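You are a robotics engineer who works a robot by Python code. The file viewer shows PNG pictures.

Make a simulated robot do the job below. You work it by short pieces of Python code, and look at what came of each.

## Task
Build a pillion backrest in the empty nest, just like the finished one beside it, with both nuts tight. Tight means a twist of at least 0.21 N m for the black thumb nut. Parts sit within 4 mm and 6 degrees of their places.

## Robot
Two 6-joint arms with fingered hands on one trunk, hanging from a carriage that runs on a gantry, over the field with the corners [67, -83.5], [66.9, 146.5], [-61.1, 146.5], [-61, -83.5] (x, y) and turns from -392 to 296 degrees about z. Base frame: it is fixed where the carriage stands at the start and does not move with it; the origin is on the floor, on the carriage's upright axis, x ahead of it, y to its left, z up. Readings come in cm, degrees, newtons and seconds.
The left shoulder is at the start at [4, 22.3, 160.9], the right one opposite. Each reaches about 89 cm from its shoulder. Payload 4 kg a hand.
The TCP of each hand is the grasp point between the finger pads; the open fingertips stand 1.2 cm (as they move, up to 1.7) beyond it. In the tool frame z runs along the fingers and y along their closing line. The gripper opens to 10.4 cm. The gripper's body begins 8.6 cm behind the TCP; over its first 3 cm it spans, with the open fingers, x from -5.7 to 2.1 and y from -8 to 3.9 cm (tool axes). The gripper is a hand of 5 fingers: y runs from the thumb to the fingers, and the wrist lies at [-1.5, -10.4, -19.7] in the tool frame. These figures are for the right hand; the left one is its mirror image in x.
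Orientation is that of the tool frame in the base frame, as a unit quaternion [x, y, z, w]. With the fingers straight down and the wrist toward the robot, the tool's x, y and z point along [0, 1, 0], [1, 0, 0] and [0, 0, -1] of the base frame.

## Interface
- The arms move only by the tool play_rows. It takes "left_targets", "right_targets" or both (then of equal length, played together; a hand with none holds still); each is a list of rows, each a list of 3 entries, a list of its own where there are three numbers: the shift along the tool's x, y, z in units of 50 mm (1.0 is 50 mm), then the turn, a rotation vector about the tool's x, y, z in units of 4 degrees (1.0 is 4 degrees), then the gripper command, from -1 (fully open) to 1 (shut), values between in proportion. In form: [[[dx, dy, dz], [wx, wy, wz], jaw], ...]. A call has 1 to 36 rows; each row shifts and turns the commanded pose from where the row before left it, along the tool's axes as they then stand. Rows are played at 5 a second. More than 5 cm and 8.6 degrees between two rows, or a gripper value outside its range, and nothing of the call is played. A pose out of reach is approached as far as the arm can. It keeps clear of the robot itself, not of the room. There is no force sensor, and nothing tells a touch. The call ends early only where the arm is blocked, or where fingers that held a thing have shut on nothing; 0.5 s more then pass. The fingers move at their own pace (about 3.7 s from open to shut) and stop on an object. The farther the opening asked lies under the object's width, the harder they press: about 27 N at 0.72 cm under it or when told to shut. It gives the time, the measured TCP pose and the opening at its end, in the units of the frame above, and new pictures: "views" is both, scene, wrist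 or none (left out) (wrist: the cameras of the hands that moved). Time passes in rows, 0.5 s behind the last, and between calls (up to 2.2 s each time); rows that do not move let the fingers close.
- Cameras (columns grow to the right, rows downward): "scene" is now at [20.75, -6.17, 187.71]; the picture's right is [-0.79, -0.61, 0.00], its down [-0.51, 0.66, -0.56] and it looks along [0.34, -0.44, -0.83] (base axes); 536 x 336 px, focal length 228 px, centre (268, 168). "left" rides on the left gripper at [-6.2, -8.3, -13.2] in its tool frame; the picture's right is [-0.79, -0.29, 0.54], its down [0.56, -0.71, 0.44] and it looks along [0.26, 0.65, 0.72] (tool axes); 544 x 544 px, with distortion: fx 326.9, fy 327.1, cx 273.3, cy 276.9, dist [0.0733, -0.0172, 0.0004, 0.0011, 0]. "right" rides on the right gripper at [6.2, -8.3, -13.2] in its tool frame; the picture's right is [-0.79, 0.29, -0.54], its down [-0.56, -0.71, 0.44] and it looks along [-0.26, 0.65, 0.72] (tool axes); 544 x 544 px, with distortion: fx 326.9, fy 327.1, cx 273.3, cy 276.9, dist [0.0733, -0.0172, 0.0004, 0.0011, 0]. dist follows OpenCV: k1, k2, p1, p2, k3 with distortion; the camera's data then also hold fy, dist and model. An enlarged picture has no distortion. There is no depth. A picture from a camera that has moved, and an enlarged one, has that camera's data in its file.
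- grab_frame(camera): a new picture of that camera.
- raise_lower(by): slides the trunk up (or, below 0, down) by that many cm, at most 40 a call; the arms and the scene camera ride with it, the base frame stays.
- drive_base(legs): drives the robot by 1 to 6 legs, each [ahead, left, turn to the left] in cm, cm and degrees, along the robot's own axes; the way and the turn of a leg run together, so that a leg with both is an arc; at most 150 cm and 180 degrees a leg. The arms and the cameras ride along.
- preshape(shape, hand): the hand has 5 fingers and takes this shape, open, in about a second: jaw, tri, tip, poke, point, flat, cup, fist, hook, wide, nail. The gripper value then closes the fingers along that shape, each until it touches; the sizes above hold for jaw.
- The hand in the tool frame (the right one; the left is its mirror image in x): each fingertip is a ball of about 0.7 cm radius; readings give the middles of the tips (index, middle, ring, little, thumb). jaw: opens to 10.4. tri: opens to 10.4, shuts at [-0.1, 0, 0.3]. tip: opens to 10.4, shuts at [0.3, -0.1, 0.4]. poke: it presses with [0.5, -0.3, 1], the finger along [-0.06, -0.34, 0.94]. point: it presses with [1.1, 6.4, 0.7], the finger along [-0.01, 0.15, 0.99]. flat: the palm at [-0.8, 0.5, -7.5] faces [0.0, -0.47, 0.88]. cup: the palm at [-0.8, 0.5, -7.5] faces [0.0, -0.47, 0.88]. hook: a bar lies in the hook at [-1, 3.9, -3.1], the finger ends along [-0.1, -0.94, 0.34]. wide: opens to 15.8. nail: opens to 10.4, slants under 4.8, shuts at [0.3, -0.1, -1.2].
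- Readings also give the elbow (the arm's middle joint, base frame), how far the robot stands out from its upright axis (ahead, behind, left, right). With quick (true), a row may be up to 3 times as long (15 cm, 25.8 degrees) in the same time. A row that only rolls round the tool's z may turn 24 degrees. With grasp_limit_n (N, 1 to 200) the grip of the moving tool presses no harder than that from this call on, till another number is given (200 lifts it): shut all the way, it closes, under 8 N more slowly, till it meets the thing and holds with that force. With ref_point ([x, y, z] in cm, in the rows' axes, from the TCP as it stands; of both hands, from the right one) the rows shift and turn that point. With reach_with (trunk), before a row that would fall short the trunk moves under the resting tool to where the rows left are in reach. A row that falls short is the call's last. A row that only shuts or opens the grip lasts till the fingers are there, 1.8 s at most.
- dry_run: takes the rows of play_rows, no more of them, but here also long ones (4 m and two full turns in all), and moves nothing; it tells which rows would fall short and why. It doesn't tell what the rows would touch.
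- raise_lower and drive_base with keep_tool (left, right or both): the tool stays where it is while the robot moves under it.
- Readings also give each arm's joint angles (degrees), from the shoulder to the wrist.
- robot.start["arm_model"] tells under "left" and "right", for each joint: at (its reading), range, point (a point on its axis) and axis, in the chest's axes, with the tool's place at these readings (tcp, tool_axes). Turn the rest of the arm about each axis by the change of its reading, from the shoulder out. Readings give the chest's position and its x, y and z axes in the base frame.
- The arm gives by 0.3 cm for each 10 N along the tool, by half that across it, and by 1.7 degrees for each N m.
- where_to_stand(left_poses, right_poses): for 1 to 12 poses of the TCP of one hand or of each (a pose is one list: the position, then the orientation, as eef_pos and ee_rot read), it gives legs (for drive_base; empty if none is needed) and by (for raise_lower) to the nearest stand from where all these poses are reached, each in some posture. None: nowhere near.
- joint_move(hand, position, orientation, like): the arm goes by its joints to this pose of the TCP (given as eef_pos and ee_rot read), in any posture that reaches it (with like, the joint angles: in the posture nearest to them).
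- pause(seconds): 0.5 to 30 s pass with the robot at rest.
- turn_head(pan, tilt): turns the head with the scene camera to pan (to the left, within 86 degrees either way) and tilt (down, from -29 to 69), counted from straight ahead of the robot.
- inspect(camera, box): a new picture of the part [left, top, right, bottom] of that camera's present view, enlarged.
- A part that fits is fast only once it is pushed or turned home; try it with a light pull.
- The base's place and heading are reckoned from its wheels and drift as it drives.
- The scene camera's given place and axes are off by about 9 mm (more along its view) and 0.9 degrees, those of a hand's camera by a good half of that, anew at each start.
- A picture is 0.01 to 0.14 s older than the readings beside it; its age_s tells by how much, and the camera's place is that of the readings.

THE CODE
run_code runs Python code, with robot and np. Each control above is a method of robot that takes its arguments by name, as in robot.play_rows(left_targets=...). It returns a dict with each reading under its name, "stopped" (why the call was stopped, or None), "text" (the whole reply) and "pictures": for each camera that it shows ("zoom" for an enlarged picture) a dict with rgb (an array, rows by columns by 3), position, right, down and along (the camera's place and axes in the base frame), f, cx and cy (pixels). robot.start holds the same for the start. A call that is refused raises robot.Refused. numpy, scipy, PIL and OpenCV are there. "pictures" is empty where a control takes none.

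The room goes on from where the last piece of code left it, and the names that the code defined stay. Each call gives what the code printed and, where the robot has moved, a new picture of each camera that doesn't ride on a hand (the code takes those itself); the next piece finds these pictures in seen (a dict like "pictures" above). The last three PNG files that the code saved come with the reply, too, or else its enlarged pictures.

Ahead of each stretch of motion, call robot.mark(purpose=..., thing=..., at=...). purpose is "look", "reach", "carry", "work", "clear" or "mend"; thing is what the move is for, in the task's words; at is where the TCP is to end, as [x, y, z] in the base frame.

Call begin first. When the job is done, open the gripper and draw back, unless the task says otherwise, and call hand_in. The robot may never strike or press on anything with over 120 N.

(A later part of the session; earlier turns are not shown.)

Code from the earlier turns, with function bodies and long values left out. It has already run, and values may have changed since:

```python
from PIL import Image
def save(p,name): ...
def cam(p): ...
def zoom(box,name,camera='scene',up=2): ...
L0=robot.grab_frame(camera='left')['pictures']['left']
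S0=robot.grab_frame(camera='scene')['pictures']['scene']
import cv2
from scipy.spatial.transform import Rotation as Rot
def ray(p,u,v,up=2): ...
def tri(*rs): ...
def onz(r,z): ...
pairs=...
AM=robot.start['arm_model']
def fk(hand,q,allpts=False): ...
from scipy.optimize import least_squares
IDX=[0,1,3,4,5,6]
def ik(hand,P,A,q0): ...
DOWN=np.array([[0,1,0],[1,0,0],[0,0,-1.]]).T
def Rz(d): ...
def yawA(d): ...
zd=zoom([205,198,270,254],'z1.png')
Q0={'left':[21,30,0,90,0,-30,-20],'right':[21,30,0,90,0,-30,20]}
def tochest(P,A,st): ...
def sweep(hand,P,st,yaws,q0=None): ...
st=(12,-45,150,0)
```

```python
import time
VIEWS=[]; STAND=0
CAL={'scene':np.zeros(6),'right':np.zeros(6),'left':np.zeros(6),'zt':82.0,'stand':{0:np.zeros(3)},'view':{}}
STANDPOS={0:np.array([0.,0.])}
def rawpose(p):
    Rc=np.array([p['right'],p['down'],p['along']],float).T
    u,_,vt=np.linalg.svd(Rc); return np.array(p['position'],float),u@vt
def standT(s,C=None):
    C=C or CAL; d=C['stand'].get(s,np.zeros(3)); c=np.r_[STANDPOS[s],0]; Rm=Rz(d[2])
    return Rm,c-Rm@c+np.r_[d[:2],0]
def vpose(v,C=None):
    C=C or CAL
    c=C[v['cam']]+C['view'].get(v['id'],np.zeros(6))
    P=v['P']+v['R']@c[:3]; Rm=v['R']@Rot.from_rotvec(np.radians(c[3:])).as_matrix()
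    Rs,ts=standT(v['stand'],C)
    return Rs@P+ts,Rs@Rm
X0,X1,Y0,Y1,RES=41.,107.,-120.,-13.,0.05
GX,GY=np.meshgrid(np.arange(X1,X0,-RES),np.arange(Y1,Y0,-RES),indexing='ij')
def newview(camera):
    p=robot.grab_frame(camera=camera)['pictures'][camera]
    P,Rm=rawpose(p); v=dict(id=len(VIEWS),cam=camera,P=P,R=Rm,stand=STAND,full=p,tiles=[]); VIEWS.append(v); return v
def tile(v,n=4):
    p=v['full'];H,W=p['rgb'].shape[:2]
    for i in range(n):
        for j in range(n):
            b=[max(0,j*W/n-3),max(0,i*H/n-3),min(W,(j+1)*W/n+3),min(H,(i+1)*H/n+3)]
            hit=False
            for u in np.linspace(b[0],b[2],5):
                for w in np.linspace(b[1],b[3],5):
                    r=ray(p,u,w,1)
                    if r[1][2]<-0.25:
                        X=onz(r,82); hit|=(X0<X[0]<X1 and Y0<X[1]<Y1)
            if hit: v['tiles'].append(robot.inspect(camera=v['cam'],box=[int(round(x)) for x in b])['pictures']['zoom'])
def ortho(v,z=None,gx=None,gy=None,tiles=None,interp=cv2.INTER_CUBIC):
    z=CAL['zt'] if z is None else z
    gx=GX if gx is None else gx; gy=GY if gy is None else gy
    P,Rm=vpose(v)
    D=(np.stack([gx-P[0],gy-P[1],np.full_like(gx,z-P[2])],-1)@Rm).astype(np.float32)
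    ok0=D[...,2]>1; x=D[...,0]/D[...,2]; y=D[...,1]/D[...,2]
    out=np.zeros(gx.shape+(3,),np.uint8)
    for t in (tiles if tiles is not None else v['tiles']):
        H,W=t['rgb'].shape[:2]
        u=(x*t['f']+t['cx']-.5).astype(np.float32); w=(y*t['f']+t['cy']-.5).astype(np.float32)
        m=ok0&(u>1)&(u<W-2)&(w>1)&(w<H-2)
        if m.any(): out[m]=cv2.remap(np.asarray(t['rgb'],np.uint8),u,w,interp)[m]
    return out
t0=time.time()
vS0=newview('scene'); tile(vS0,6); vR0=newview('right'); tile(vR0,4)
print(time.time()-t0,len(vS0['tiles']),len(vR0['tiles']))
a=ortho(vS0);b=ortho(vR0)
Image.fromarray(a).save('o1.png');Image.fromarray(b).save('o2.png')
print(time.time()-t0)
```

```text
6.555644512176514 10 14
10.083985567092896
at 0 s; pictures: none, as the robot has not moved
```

View /workdir/runs/start0/o1.png

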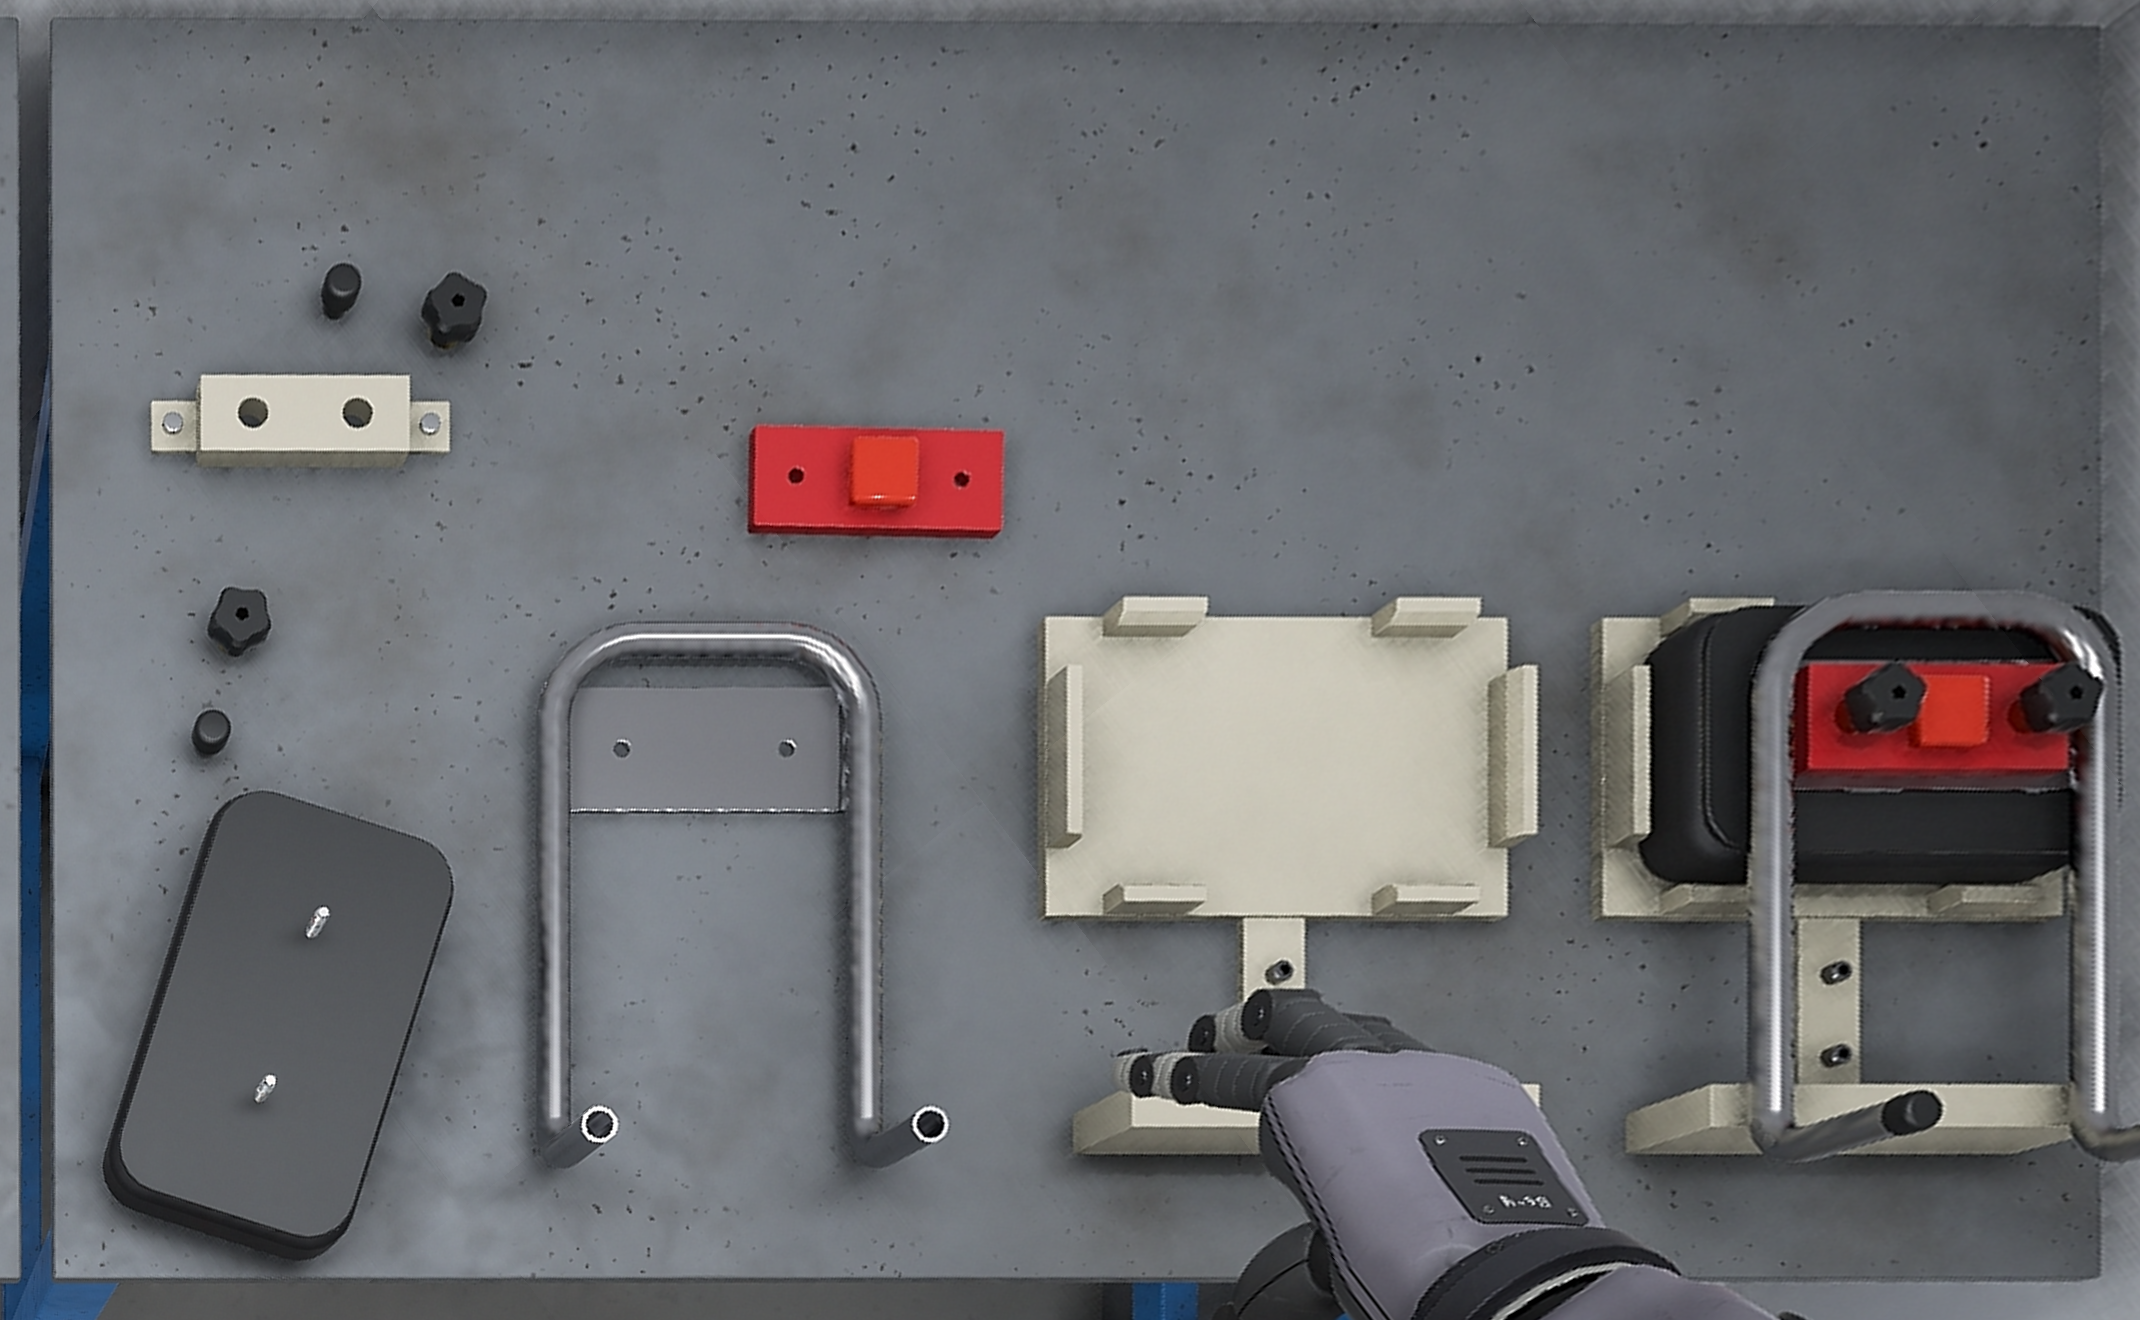

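View /workdir/runs/start0/o2.png

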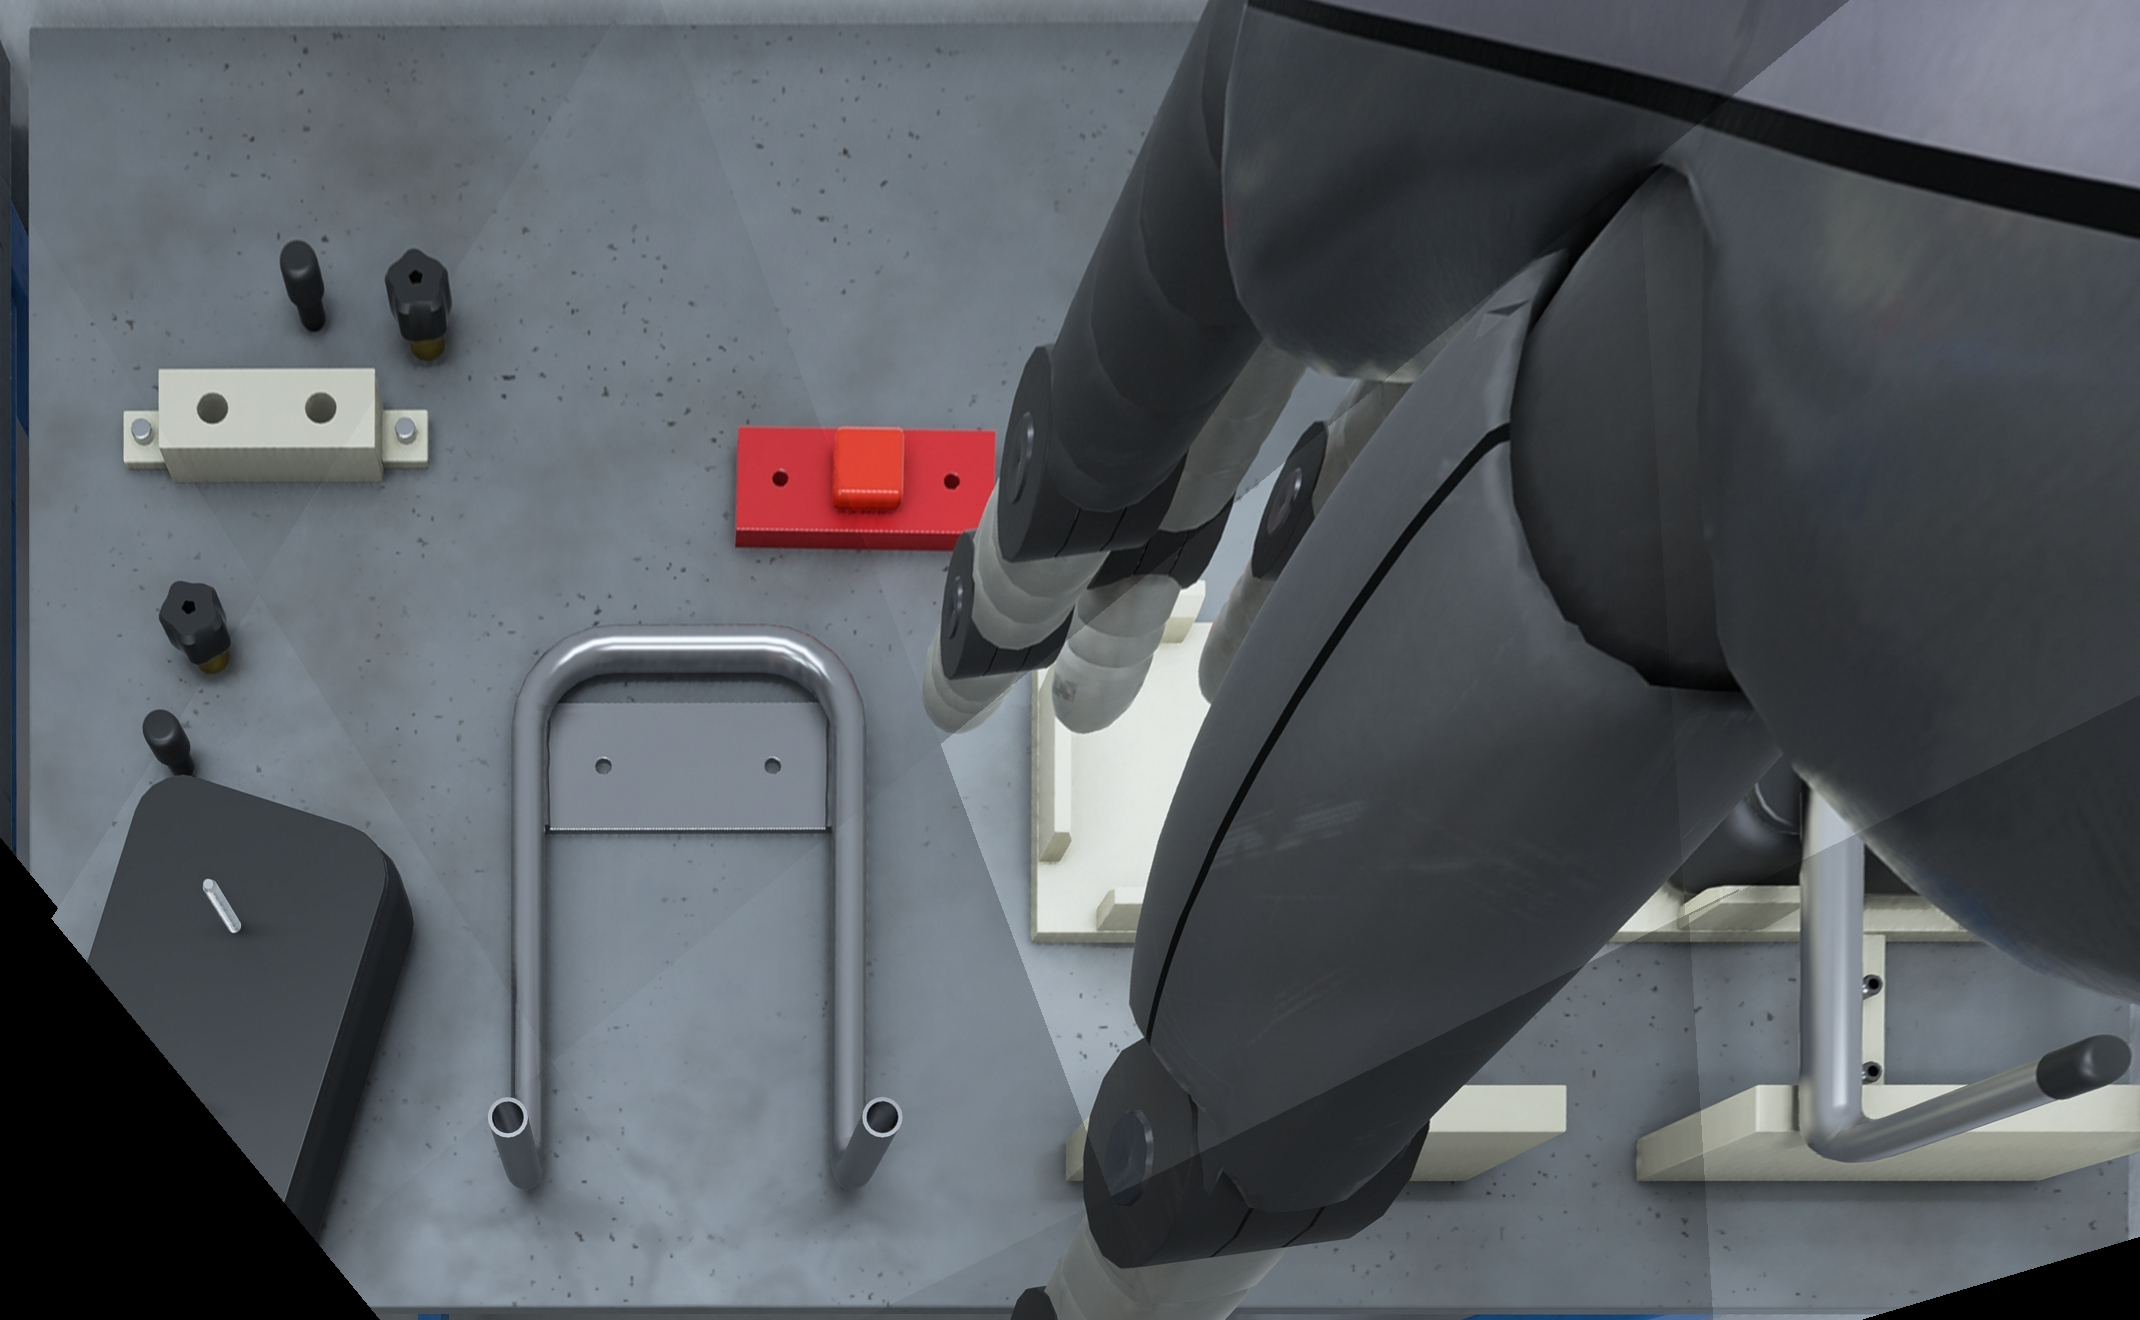

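```python
MATCH={}
def hp(img):
    g=cv2.cvtColor(img,cv2.COLOR_RGB2GRAY).astype(np.float32)
    m=cv2.medianBlur(g.astype(np.uint8),21).astype(np.float32)
    h=np.clip((cv2.GaussianBlur(g,(0,0),1.6)-m)/(m+10),-0.3,0.05)
    f=img.astype(np.float32); fm=cv2.medianBlur(img,15).astype(np.float32)
    ok=(m>70)&(m<190)&(fm[...,2]>=fm[...,0]-3)&(np.abs(fm[...,0]-fm[...,1])<22)
    gm=cv2.GaussianBlur(m,(0,0),2); gr=np.hypot(*np.gradient(gm))
    ok&=gr<1.6
    ok=cv2.erode(ok.astype(np.uint8),np.ones((15,15),np.uint8))>0
    return h*ok,ok
def blobs(h,ok,thr=0.045):
    mn=cv2.erode(h,np.ones((11,11),np.uint8))
    return np.argwhere((h<=mn)&(h<-thr)&ok)
def tocam(v,rc):
    P,Rm=vpose(v); X=np.c_[X1-rc[:,0]*RES,Y1-rc[:,1]*RES,np.full(len(rc),CAL['zt'])]
    D=(X-P)@Rm; return D/D[:,2:]
def match(va,vb,S=45,W=28,thr=2.0,verbose=True,cache=None):
    ha,oa=cache[va['id']] if cache else hp(ortho(va)); hb,ob=cache[vb['id']] if cache else hp(ortho(vb))
    pad=S+W+2; A=np.pad(ha,pad);B=np.pad(hb,pad); pa=[];pb=[]
    for r,c in blobs(ha,oa):
        R_,C_=r+pad,c+pad
        win=B[R_-W-S:R_+W+S+1,C_-W-S:C_+W+S+1]
        if win.min()>-0.03: continue
        res=cv2.matchTemplate(win,A[R_-W:R_+W+1,C_-W:C_+W+1],cv2.TM_CCOEFF_NORMED); res=np.nan_to_num(res); res[res>0.9999]=0
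        _,mx,_,(x,y)=cv2.minMaxLoc(res)
        if mx<0.55: continue
        r2,c2=R_+y-S,C_+x-S; w=9
        res=cv2.matchTemplate(B[r2-w-3:r2+w+4,c2-w-3:c2+w+4],A[R_-w:R_+w+1,C_-w:C_+w+1],cv2.TM_CCOEFF_NORMED)
        _,mx,_,(x,y)=cv2.minMaxLoc(res)
        if mx<0.75 or x in(0,6) or y in (0,6): continue
        dx=.5*(res[y,x-1]-res[y,x+1])/(res[y,x-1]-2*mx+res[y,x+1]); dy=.5*(res[y-1,x]-res[y+1,x])/(res[y-1,x]-2*mx+res[y+1,x])
        pa.append((r,c));pb.append((r2-pad+y-3+dy,c2-pad+x-3+dx))
    pa=np.array(pa,float);pb=np.array(pb,float)
    if len(pa)<10:
        if verbose: print('few',va['id'],vb['id'],len(pa))
        return 0
    H,inl=cv2.findHomography(pa,pb,cv2.RANSAC,thr); inl=inl.ravel()>0
    if verbose: print('match',va['id'],vb['id'],len(pa),inl.sum(),'mean shift cm',(pb-pa)[inl].mean(0)*RES)
    if inl.sum()<10 or inl.mean()<0.3: return 0
    MATCH[(va['id'],vb['id'])]=(tocam(va,pa[inl]),tocam(vb,pb[inl])); return inl.sum()
PTS={}  # name -> list of (view id, cam ray)
EXTRA=[]
def solve(verbose=True):
    sts=[s for s in STANDPOS if s!=REFSTAND]
    vids=sorted({i for k in MATCH for i in k}|{o[0] for l in PTS.values() for o in l})
    def unpack(x):
        C={'scene':x[0:6],'right':x[6:12],'left':x[12:18],'zt':x[18],'stand':{REFSTAND:np.zeros(3)},'view':{}}
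        k=19
        for s in sts: C['stand'][s]=x[k:k+3];k+=3
        for i in vids: C['view'][i]=x[k:k+6];k+=6
        return C
    def f(x,rep=False):
        C=unpack(x); po={i:vpose(VIEWS[i],C) for i in vids}
        r=[C['scene']/[.5,.5,.9,.55,.55,.55],C['right']/[.3,.3,.5,.33,.33,.33],C['left']/[.3,.3,.5,.33,.33,.33]]
        for s in sts: r.append(C['stand'][s]/[1,1,1.])
        for i in vids: r.append(C['view'][i]/(VSIG[VIEWS[i]['cam']]))
        for (i,j),(da,db) in MATCH.items():
            X=[]
            for k,d in((i,da),(j,db)):
                P,Rm=po[k]; D=d@Rm.T; X.append(P[:2]+D[:,:2]*((C['zt']-P[2])/D[:,2:]))
            e=(X[0]-X[1]); 
            if rep: print((i,j),len(e),'rms mm %.2f'%(10*np.sqrt((e**2).mean())),end='; ')
            e=e.ravel()/0.03; r.append(e/(1+e**2/4)**.25*min(1,np.sqrt(60/len(da))))
        for n,l in PTS.items():
            rs=[(po[i][0],po[i][1]@d/np.linalg.norm(d)) for i,d in l]
            if len(rs)<2: continue
            X,_=tri(*rs)
            for o,d in rs: r.append(np.cross(X-o,d)/0.04)
        for g in EXTRA: r.append(np.atleast_1d(g(C,po)))
        return np.concatenate(r)
    x0=np.r_[CAL['scene'],CAL['right'],CAL['left'],CAL['zt']]
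    for s in sts: x0=np.r_[x0,CAL['stand'].get(s,np.zeros(3))]
    for i in vids: x0=np.r_[x0,CAL['view'].get(i,np.zeros(6))]
    r=least_squares(f,x0,max_nfev=15)
    CAL.update(unpack(r.x)); sd=np.sqrt(np.diag(np.linalg.inv(r.jac.T@r.jac))); S=unpack(sd)
    if verbose:
        f(r.x,verbose>1); print()
        for k in['scene','right','left','zt']: print(k,np.round(CAL[k],2),'+-',np.round(S[k],2))
        for s in sts[-3:]: print('stand',s,CAL['stand'][s],'+-',S['stand'][s])
        for i in vids[-4:]: print('view',i,VIEWS[i]['cam'],CAL['view'][i])
REFSTAND=0
VSIG={'scene':np.array([.05,.05,.05,.1,.1,.1]),'right':np.array([.04,.04,.04,.1,.1,.1]),'left':np.array([.04,.04,.04,.1,.1,.1])}
match(vS0,vR0); solve(2)
def vray(v,p,u,w,up=2):
    o,d=ray(p,u,w,up); Rp=np.array([p['right'],p['down'],p['along']],float).T
    dc=np.linalg.solve(Rp,d); P,Rm=vpose(v); D=Rm@dc; return P,D/np.linalg.norm(D)
for k,(a,b) in pairs.items():
    X,e=tri(vray(vS0,*a),vray(vR0,*b)); print(k,X,round(e,2))
```

```text
match 0 1 595 586 mean shift cm [ 0.67 -0.62]
(0, 1) 586 rms mm 0.12; 
scene [ 0.19  1.32 -0.12  0.28  0.46  0.08] +- [0.36 0.28 0.85 0.12 0.2  0.25]
right [ 0.44 -0.17  0.23 -0.14 -0.22  0.15] +- [0.26 0.28 0.45 0.17 0.15 0.21]
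left [-0. -0.  0.  0. -0. -0.] +- [0.3  0.3  0.5  0.33 0.33 0.33]
zt 83.71 +- 0.81
view 0 scene [ 0.    0.01 -0.    0.01  0.02  0.  ]
view 1 right [ 0.01 -0.    0.   -0.01 -0.02  0.01]
holder_boltA [ 82.94 -21.52  84.34] 0.0
holder_boltB [ 82.9  -34.07  84.36] 0.02
holder_holeA [ 82.91 -25.29  85.17] 0.02
holder_holeB [ 82.91 -30.32  85.16] 0.03
holder_c1 [ 81.7  -35.03  84.03] 0.01
nut1 [ 72.82 -24.55  85.94] 0.01
nut2 [ 87.74 -34.99  85.98] 0.02
plug1 [ 67.31 -23.18  85.98] 0.01
plug2 [ 88.63 -29.47  85.86] 0.03
stud1 [ 56.88 -27.45  90.28] 0.02
hoopholeL [ 67.12 -43.42  84.13] 0.0
hoopholeR [ 67.11 -51.49  84.13] 0.02
tubeL [ 47.   -39.8   90.71] 0.01
tubeR [ 46.92 -55.01  90.77] 0.01
redL [ 80.17 -51.82  84.57] 0.01
redR [ 80.06 -59.9   84.52] 0.02
nestc [ 58.73 -63.87  84.54] 0.18
platecL [ 64.11 -40.87  84.17] 0.05
platecR [ 64.08 -54.19  84.11] 0.02
at 0 s; pictures: none, as the robot has not moved
```

```python
from scipy.spatial.transform import Slerp
from scipy.ndimage import gaussian_filter1d
LAST=dict(robot.start); JAW={'left':-1.,'right':-1.}; CMD={}
def upd(r,show=True):
    LAST.update({k:v for k,v in r.items() if k!='pictures'})
    if show:
        print('t',r.get('time_s'),'stopped',r.get('stopped'))
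        for h in['left','right']:
            if h+'_eef_pos' in r:
                P,A=wpose(h); print(' ',h,'world',P,'yaw %.1f'%yawof(A),'z',(A[:,2]*57.3)[:2],'w',LAST[h+'_width'],'q',LAST[h+'_joint angles'])
        print('  base',LAST['robot x, y, heading'],'chest',LAST['chest position'])
    return r
def rpose(h): return np.array(LAST[h+'_eef_pos'],float),Rot.from_quat(LAST[h+'_ee_rot']).as_matrix()
def r2w(P,A=None):
    Rs,ts=standT(STAND); return (Rs@P+ts) if A is None else (Rs@P+ts,Rs@A)
def w2r(P,A=None):
    Rs,ts=standT(STAND); P=np.array(P,float); return Rs.T@(P-ts) if A is None else (Rs.T@(P-ts),Rs.T@A)
def wpose(h): return r2w(*rpose(h))
def yawof(A): return np.degrees(np.arctan2(-A[0,0],A[1,0]))
def jw(w,full=10.4): return float(np.clip(1-2*w/full,-1,1))
def plan(wps,v=4.0,wv=8.0,rnd=0.06,fromcmd=False,n=None,ease=True):
    # wps: hand -> list of (P world, A world, jaw); same count for both hands
    hs=list(wps); K=len(wps[hs[0]]); D={}
    for h in hs:
        s=CMD[h] if (fromcmd and h in CMD) else rpose(h)
        l=[s+(JAW[h],)]+[w2r(P,A)+(j,) for P,A,j in wps[h]]
        D[h]=l
    seg=np.zeros(K)
    vs=np.broadcast_to(v,K)
    for h in hs:
        for k in range(K):
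            a,b=D[h][k],D[h][k+1]
            seg[k]=max(seg[k],np.linalg.norm(b[0]-a[0])/vs[k],np.degrees(Rot.from_matrix(a[1].T@b[1]).magnitude())/wv,1e-3)
    T=np.r_[0,np.cumsum(seg)]; tot=T[-1]
    ramp=min(3,tot) if ease else 0
    N=n or max(1,int(np.ceil(tot+ramp)))
    tt=np.linspace(0,N,2001); sp=np.clip(np.minimum(tt,N-tt)/max(ramp,1e-6),0,1); u=np.cumsum(sp); u=(u-u[0])/(u[-1]-u[0])*tot
    us=np.interp(np.arange(N+1),tt,u); out={}
    g=np.linspace(0,tot,601)
    for h in hs:
        Ps=np.array([a[0] for a in D[h]]); G=np.stack([np.interp(g,T,Ps[:,i]) for i in range(3)],1)
        if K>1 and rnd>0:
            E=np.r_[2*G[0]-G[:0:-1],G,2*G[-1]-G[-2::-1]]; G=gaussian_filter1d(E,rnd*600,axis=0)[600:1201]
        P=np.stack([np.interp(us,g,G[:,i]) for i in range(3)],1)
        A=Slerp(T,Rot.from_matrix([a[1] for a in D[h]]))(np.clip(us,0,tot)).as_matrix()
        js=[D[h][min(K,max(1,int(np.searchsorted(T,x-1e-9))))][2] for x in us]
        rows=[[list(map(float,A[i].T@(P[i+1]-P[i])/5)),list(map(float,np.degrees(Rot.from_matrix(A[i].T@A[i+1]).as_rotvec())/4)),float(js[i+1])] for i in range(N)]
        out[h]=(rows,P,A)
    return out
def go(v=4.0,wv=8.0,rnd=0.06,fromcmd=True,n=None,dry=False,hold=0,ease=True,left=None,right=None,show=True,**kw):
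    wps={h:w for h,w in(('left',left),('right',right)) if w}
    pl=plan(wps,v,wv,rnd,fromcmd,n,ease)
    args={h+'_targets':pl[h][0]+[[[0,0,0],[0,0,0],pl[h][0][-1][2]]]*hold for h in pl}
    if dry:
        r=robot.dry_run(**args); print(len(next(iter(args.values()))),'rows;',r['text']); return pl
    r=robot.play_rows(**args,**kw); upd(r,show)
    for h in pl:
        JAW[h]=pl[h][0][-1][2]; CMD[h]=(pl[h][1][-1],pl[h][2][-1])
        P,A=rpose(h)
        if show: print('  ',h,'meas-cmd',P-CMD[h][0],np.degrees(Rot.from_matrix(A@CMD[h][1].T).as_rotvec()))
        if r.get('stopped'): CMD.pop(h); print(r['text'])
    return r
def mark(purpose,thing,at): robot.mark(purpose=purpose,thing=thing,at=[round(float(x),1) for x in w2r(at)])
print(tri(ray(S0,292,846,3),ray(L0,436,194,1)))
go(right=[([33,-4,113],yawA(72.5),-1)],left=[([38,27,114],yawA(-60),-1)],dry=True)
st=(20,-22,149,0)
sweep('right',[53,-26,101],st,[30,72]);sweep('right',[53,-26,85],st,[30,72]);sweep('right',[68,-76,86],st,[0])
st=(20,-47.5,149,0)
sweep('right',[68,-76,86],st,[0]);sweep('right',[60,-55,84.5],st,[40,90]);sweep('left',[60,-40,84.5],st,[-40,-90])
sweep('right',[68,-76,90],st,[0,-40,-80,-120]);sweep('right',[68,-76,90],st,[0,40,80,120,150])
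```

```text
(array([81.49, 24.83, 86.81]), np.float64(0.8660567642244319))
15 rows; right hand would fall short: row 11, 12, 13, 14, 15 (row 11: the arm would meet the robot's body; short by 0.7 cm and 1.0 degrees; another posture of the arm reaches the last pose; with reach_with the robot looks for a place from which the rows are in reach)
left fingertips at the last pose, as now bent (base frame): [[39.9, 21.5, 113.6], [41.8, 22.4, 113.5], [43.6, 23.5, 113.9], [45.5, 25.0, 115.7], [35.0, 32.1, 113.7]]
right fingertips at the last pose, as now bent (base frame): [[33.6, 1.8, 112.7], [35.7, 1.3, 112.6], [37.7, 0.7, 113.0], [39.8, -0.4, 114.8], [31.2, -9.7, 112.8]]
right [53, -26, 101] yaw 30 [-18. -23.   0. 122.  11. -76. -44.] err 7.73 elb [ 17. -31. 118.] wr [ 47. -41. 118.]
right [53, -26, 101] yaw 72 [  -9.  -23.    0.  117.   17. -100.  -73.] err 3.42 elb [ 22. -31. 117.] wr [ 52. -40. 119.]
right [53, -26, 85] yaw 30 [-17. -23.   0.  91.   7. -44. -47.] err 2.52 elb [ 17. -31. 118.] wr [ 45. -35. 103.]
right [53, -26, 85] yaw 72 [ -9. -20.   0.  89.  17. -71. -81.] err 0.00 elb [ 22. -33. 117.] wr [ 51. -36. 105.]
right [68, -76, 86] yaw 0 [ 14.  30.   0.  51.  51. -36. -32.] err 0.00 elb [ 34. -61. 121.] wr [ 58. -77. 106.]
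right [68, -76, 86] yaw 0 [  1.   2.   0.  77.   2. -42.  -1.] err 0.00 elb [ 28. -71. 115.] wr [ 58. -78. 106.]
right [60, -55, 84.5] yaw 40 [ -6. -18.   0.  84.  10. -51. -51.] err 0.00 elb [ 24. -59. 116.] wr [ 53. -63. 104.]
right [60, -55, 84.5] yaw 90 [  8. -11.   0.  71.  26. -80. -93.] err 0.00 elb [ 32. -63. 116.] wr [ 62. -65. 104.]
left [60, -40, 84.5] yaw -40 [ -6. -18.   0.  84.  10. -51. -51.] err 0.00 elb [ 24. -36. 116.] wr [ 53. -32. 104.]
left [60, -40, 84.5] yaw -90 [  8. -11.   0.  71.  26. -80. -93.] err 0.00 elb [ 32. -32. 116.] wr [ 61. -30. 104.]
right [68, -76, 90] yaw 0 [ -0.   2.   0.  87.   2. -50.  -0.] err 0.00 elb [ 27. -71. 115.] wr [ 58. -78. 110.]
right [68, -76, 90] yaw -40 [  2.  -6.   0.  78. -36. -54.  53.] err 0.00 elb [ 28. -66. 115.] wr [ 59. -70. 110.]
right [68, -76, 90] yaw -80 [ 13. -10.   0.  63. -48. -75.  95.] err 0.00 elb [ 34. -64. 117.] wr [ 65. -66. 110.]
right [68, -76, 90] yaw -120 [ 28.  -9.   0.  42. -37. -94. 131.] err 0.00 elb [ 43. -65. 120.] wr [ 72. -66. 110.]
right [68, -76, 90] yaw 0 [ -0.   2.   0.  87.   2. -50.  -0.] err 0.00 elb [ 27. -71. 115.] wr [ 58. -78. 110.]
right [68, -76, 90] yaw 40 [  6.  12.   0.  84.  38. -63. -48.] err 0.00 elb [ 30. -77. 116.] wr [ 61. -84. 110.]
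right [68, -76, 90] yaw 80 [ 19.  14.   0.  66.  50. -84. -89.] err 0.00 elb [ 38. -78. 118.] wr [ 68. -87. 110.]
right [68, -76, 90] yaw 120 [  39.    9.    0.   34.   36.  -97. -130.] err 0.00 elb [ 48. -75. 124.] wr [ 75. -84. 110.]
right [68, -76, 90] yaw 150 [  49.    3.    0.   14.   18.  -96. -157.] err 1.03 elb [ 52. -72. 129.] wr [ 77. -80. 110.]
at 0 s; pictures: scene
```

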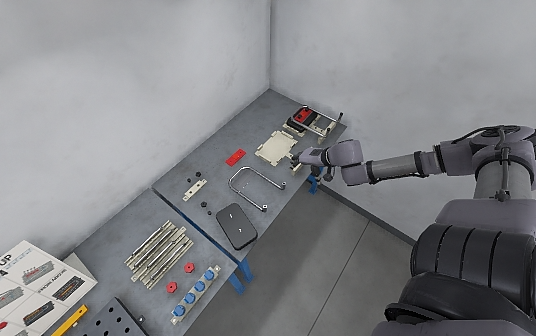

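```python
def rel(P,st): return np.array(P,float)-np.array(st[:3])+np.array([0,0,160.9])
st=(16,-10,147,0)
go(right=[(rel([53,-26,99],st),yawA(72.5),-1),(rel([53,-26,84],st),yawA(72.5),-1)],dry=True)
st=(16,-47.5,147,0)
go(right=[(rel([60,-55.1,97],st),yawA(90),.4),(rel([60,-55.1,84.5],st),yawA(90),.4)],left=[(rel([60,-39.9,97],st),yawA(-90),.4),(rel([60,-39.9,84.5],st),yawA(-90),.4)],dry=True)
```

```text
16 rows; every row is in reach
right fingertips at the last pose, as now bent (base frame): [[37.6, -10.2, 97.7], [39.7, -10.7, 97.6], [41.7, -11.3, 98.0], [43.8, -12.4, 99.8], [35.2, -21.6, 97.8]]
18 rows; left hand would fall short: row 13, 14 (row 13: the arm would meet the robot's body; short by 0.8 cm and 2.0 degrees; another posture of the arm reaches the last pose; with reach_with the robot looks for a place from which the rows are in reach)
right hand would fall short: row 13, 14 (row 13: the arm would meet the robot's body; short by 0.6 cm and 2.0 degrees; another posture of the arm reaches the last pose; with reach_with the robot looks for a place from which the rows are in reach)
left fingertips at the last pose, as now bent (base frame): [[42.9, 1.9, 98.0], [45.0, 1.7, 97.9], [47.1, 1.7, 98.3], [49.5, 2.1, 100.1], [44.0, 13.5, 98.1]]
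right fingertips at the last pose, as now bent (base frame): [[42.8, -1.8, 98.2], [44.9, -1.7, 98.1], [47.0, -1.7, 98.5], [49.4, -2.1, 100.3], [43.9, -13.5, 98.3]]
at 0 s; pictures: scene
```

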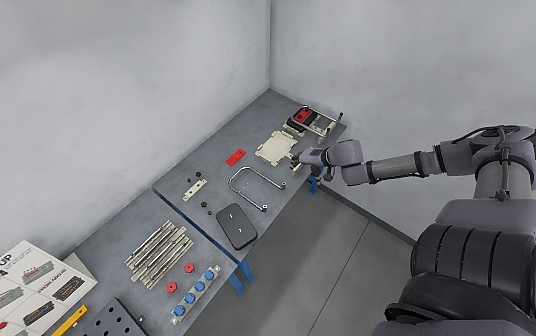

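```python
st=(16,-47.5,147,0)
go(right=[(rel([60,-55.1,97],st),yawA(90),.4),(rel([60,-55.1,84.5],st),yawA(90),.4)],dry=True)
st=(16,-10,147,0)
go(right=[(rel([53,-26,100],st),yawA(72.5),-1)],left=[([40,26,114],yawA(-70),.3)],dry=True)
```

```text
18 rows; right hand would fall short: row 13, 14 (row 13: the arm would meet the robot's body; short by 0.6 cm and 2.0 degrees; another posture of the arm reaches the last pose; with reach_with the robot looks for a place from which the rows are in reach)
right fingertips at the last pose, as now bent (base frame): [[42.8, -1.8, 98.2], [44.9, -1.7, 98.1], [47.0, -1.7, 98.5], [49.4, -2.1, 100.3], [43.9, -13.5, 98.3]]
13 rows; every row is in reach
left fingertips at the last pose, as now bent (base frame): [[41.0, 20.2, 113.6], [43.0, 20.8, 113.5], [44.9, 21.6, 113.9], [47.1, 22.8, 115.7], [38.0, 31.6, 113.7]]
right fingertips at the last pose, as now bent (base frame): [[37.6, -10.1, 113.6], [39.7, -10.7, 113.5], [41.7, -11.3, 113.9], [43.9, -12.4, 115.7], [35.2, -21.6, 113.7]]
at 0 s; pictures: scene
```

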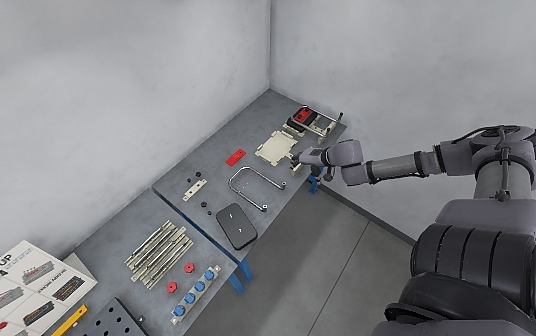

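```python
def drive(x,y,hd=0,**kw):
    global STAND
    bx,by,bh=LAST['robot x, y, heading']; c=np.array(LAST['chest position'][:2]); ax=np.array(LAST['chest axes']); bh=np.degrees(np.arctan2(ax[0][1],ax[0][0]))
    t=w2r([x,y,0])[:2]; d=Rz(-bh)[:2,:2]@(t-c)
    old=standT(STAND)
    r=robot.drive_base(legs=[[float(d[0]),float(d[1]),float(hd)]],**kw)
    STAND=max(STANDPOS)+1; STANDPOS[STAND]=np.array(r['chest position'][:2],float)
    c3=np.r_[STANDPOS[STAND],0]; CAL['stand'][STAND]=np.r_[(old[0]@c3+old[1]-c3)[:2],np.degrees(np.arctan2(old[0][1,0],old[0][0,0]))]
    CMD.clear(); return upd(r)
def lift(by,**kw):
    r=robot.raise_lower(by=by,**kw); CMD.clear(); return upd(r)
HP={}
def snap(camera,n=None,refs=None):
    v=newview(camera); tile(v,n or (5 if camera=='scene' else 3))
    HP[v['id']]=hp(ortho(v))
    for ref in refs or [vS0]:
        HP[ref['id']]=hp(ortho(ref)); match(ref,v,cache=HP)
    HP.clear(); return v
mark('reach','pad',[53,-26,100])
r=drive(16,-10); print(r['text'])
vS1=snap('scene'); vR1=snap('right',refs=[vS0,vR0]); solve(2)
save(vR1['full'],'r.png')
```

```text
t 1.7 stopped None
  left world [ 75.15  32.7  111.37] yaw 0.1 z [0. 0.] w 10.39 q [21.3, 19.4, 0.0, 72.8, 22.1, -58.2, -6.6]
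  right world [ 51.9  -60.9  114.63] yaw 0.2 z [0. 0.] w 10.34 q [-46.6, 73.9, 0.0, 107.6, 18.0, -20.3, 56.9]
  base [15.84, -9.94, -0.2] chest [15.96, -9.94, 160.93]
time_s: 1.7
left_eef_pos: [75.15, 32.7, 111.37]
left_ee_rot: [0.707, 0.708, 0.0, 0.0]
left_width: 10.39
left_shape: jaw
left_fingertips: [[-1.09, 5.84, 0.28], [0.99, 5.85, 0.42], [3.07, 5.9, -0.1], [5.5, 5.51, -1.84], [0.0, -5.88, 0.16]]
left_joint angles: [21.3, 19.4, 0.0, 72.8, 22.1, -58.2, -6.6]
left_elbow: [34.23, 23.81, 131.48]
right_eef_pos: [51.9, -60.9, 114.63]
right_ee_rot: [0.706, 0.708, 0.0, 0.0]
right_width: 10.34
right_shape: jaw
right_fingertips: [[1.01, 5.79, 0.31], [-0.95, 5.93, 0.4], [-3.06, 5.91, -0.01], [-5.53, 5.58, -1.76], [0.05, -5.88, 0.17]]
right_joint angles: [-46.6, 73.9, 0.0, 107.6, 18.0, -20.3, 56.9]
right_elbow: [15.13, -65.36, 152.0]
trunk travel left (down, up): [-78.2, 1.8]
robot x, y, heading: [15.84, -9.94, -0.2]
stands out: [66.8, 9.4, 48.7, 62.5]
chest position: [15.96, -9.94, 160.93]
chest axes: [[1.0, 0.0019, 0.0001], [-0.0019, 1.0, -0.0001], [-0.0001, 0.0001, 1.0]]
head pan, tilt: [-52.5, 56.2]
match 0 2 1370 984 mean shift cm [ 0.14 -0.19]
match 0 3 704 609 mean shift cm [-0.05 -0.3 ]
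match 1 3 547 491 mean shift cm [ 0.   -0.34]
(0, 1) 586 rms mm 0.21; (0, 2) 984 rms mm 0.18; (0, 3) 609 rms mm 0.27; (1, 3) 491 rms mm 0.30; 
scene [0.85 1.39 1.64 0.35 0.3  0.27] +- [0.35 0.27 0.82 0.08 0.17 0.24]
right [ 0.41 -0.46 -0.03 -0.09 -0.09  0.23] +- [0.26 0.28 0.45 0.16 0.14 0.2 ]
left [ 0.  0. -0. -0.  0.  0.] +- [0.3  0.3  0.5  0.33 0.33 0.33]
zt 85.58 +- 0.78
stand 1 [-0.43 -0.05  0.05] +- [0.22 0.15 0.09]
view 0 scene [ 0.03 -0.01  0.06  0.01  0.01 -0.03]
view 1 right [-0.02 -0.02 -0.01  0.    0.03  0.06]
view 2 scene [-0.02  0.02 -0.06 -0.   -0.    0.04]
view 3 right [ 0.03  0.01  0.01 -0.01 -0.04 -0.04]
at 2 s; pictures: scene, r.png
```

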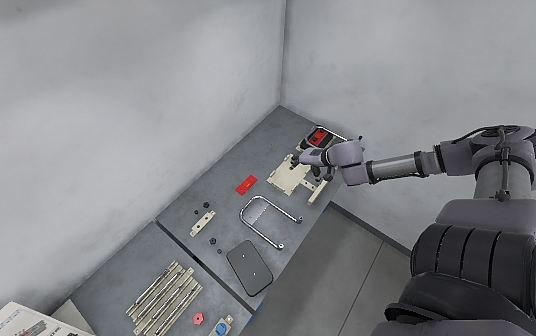

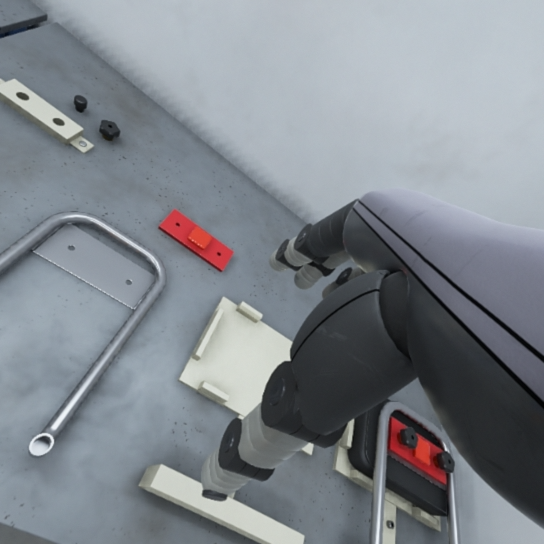

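```python
r1n=zoom([170,285,320,435],'z1.png','right'); r1m=zoom([360,390,480,510],'z2.png','right')
r1r=zoom([150,195,240,285],'tmp.png','right'); r1h=zoom([20,200,175,330],'tmp.png','right'); r1t=zoom([10,410,80,480],'tmp.png','right')
import os; os.remove('tmp.png')
mark('reach','pad',[53,-26,114])
go(right=[([52.5,-26.5,114.5],yawA(72.5),-1)],left=[([56,16,114],yawA(-70),.3)])
vR2=snap('right',refs=[vS0,vR0,vR1]); solve(2); save(vR2['full'],'r.png')
```

```text
t 4.8 stopped None
  left world [ 55.94  15.91 114.02] yaw -70.0 z [-0.09 -0.13] w 3.61 q [-0.7, 20.6, 0.0, 112.9, 54.2, -90.8, -55.6]
  right world [ 52.62 -26.51 114.65] yaw 72.3 z [0.24 0.08] w 10.35 q [-3.9, -0.8, 0.0, 120.8, 35.1, -101.4, -60.5]
  base [15.89, -9.98, -0.2] chest [15.99, -9.98, 160.93]
   left meas-cmd [-0.06 -0.09  0.02] [-0.13  0.09 -0.02]
   right meas-cmd [ 0.12 -0.01  0.15] [ 0.08 -0.24 -0.17]
match 0 4 136 135 mean shift cm [ 0.68 -1.24]
match 1 4 84 82 mean shift cm [ 0.67 -1.24]
match 3 4 71 71 mean shift cm [ 0.71 -1.25]
(0, 1) 586 rms mm 0.17; (0, 2) 984 rms mm 0.18; (0, 3) 609 rms mm 0.24; (1, 3) 491 rms mm 0.38; (0, 4) 135 rms mm 0.11; (1, 4) 82 rms mm 0.14; (3, 4) 71 rms mm 0.13; 
scene [1.09 1.74 0.65 0.32 0.44 0.18] +- [0.26 0.22 0.58 0.08 0.17 0.23]
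right [ 0.23 -0.11 -0.92 -0.18 -0.16  0.16] +- [0.19 0.17 0.37 0.15 0.13 0.19]
left [ 0. -0. -0. -0.  0. -0.] +- [0.3  0.3  0.5  0.33 0.33 0.33]
zt 85.64 +- 0.76
stand 1 [-0.32 -0.09  0.03] +- [0.2  0.14 0.08]
view 1 right [-0.03 -0.02 -0.    0.03  0.03  0.09]
view 2 scene [-0.03  0.03 -0.05 -0.01  0.    0.02]
view 3 right [ 0.02  0.02  0.01  0.02 -0.05 -0.03]
view 4 right [ 0.01  0.   -0.02 -0.06  0.   -0.04]
at 5 s; pictures: scene, z1.png, z2.png, r.png
```

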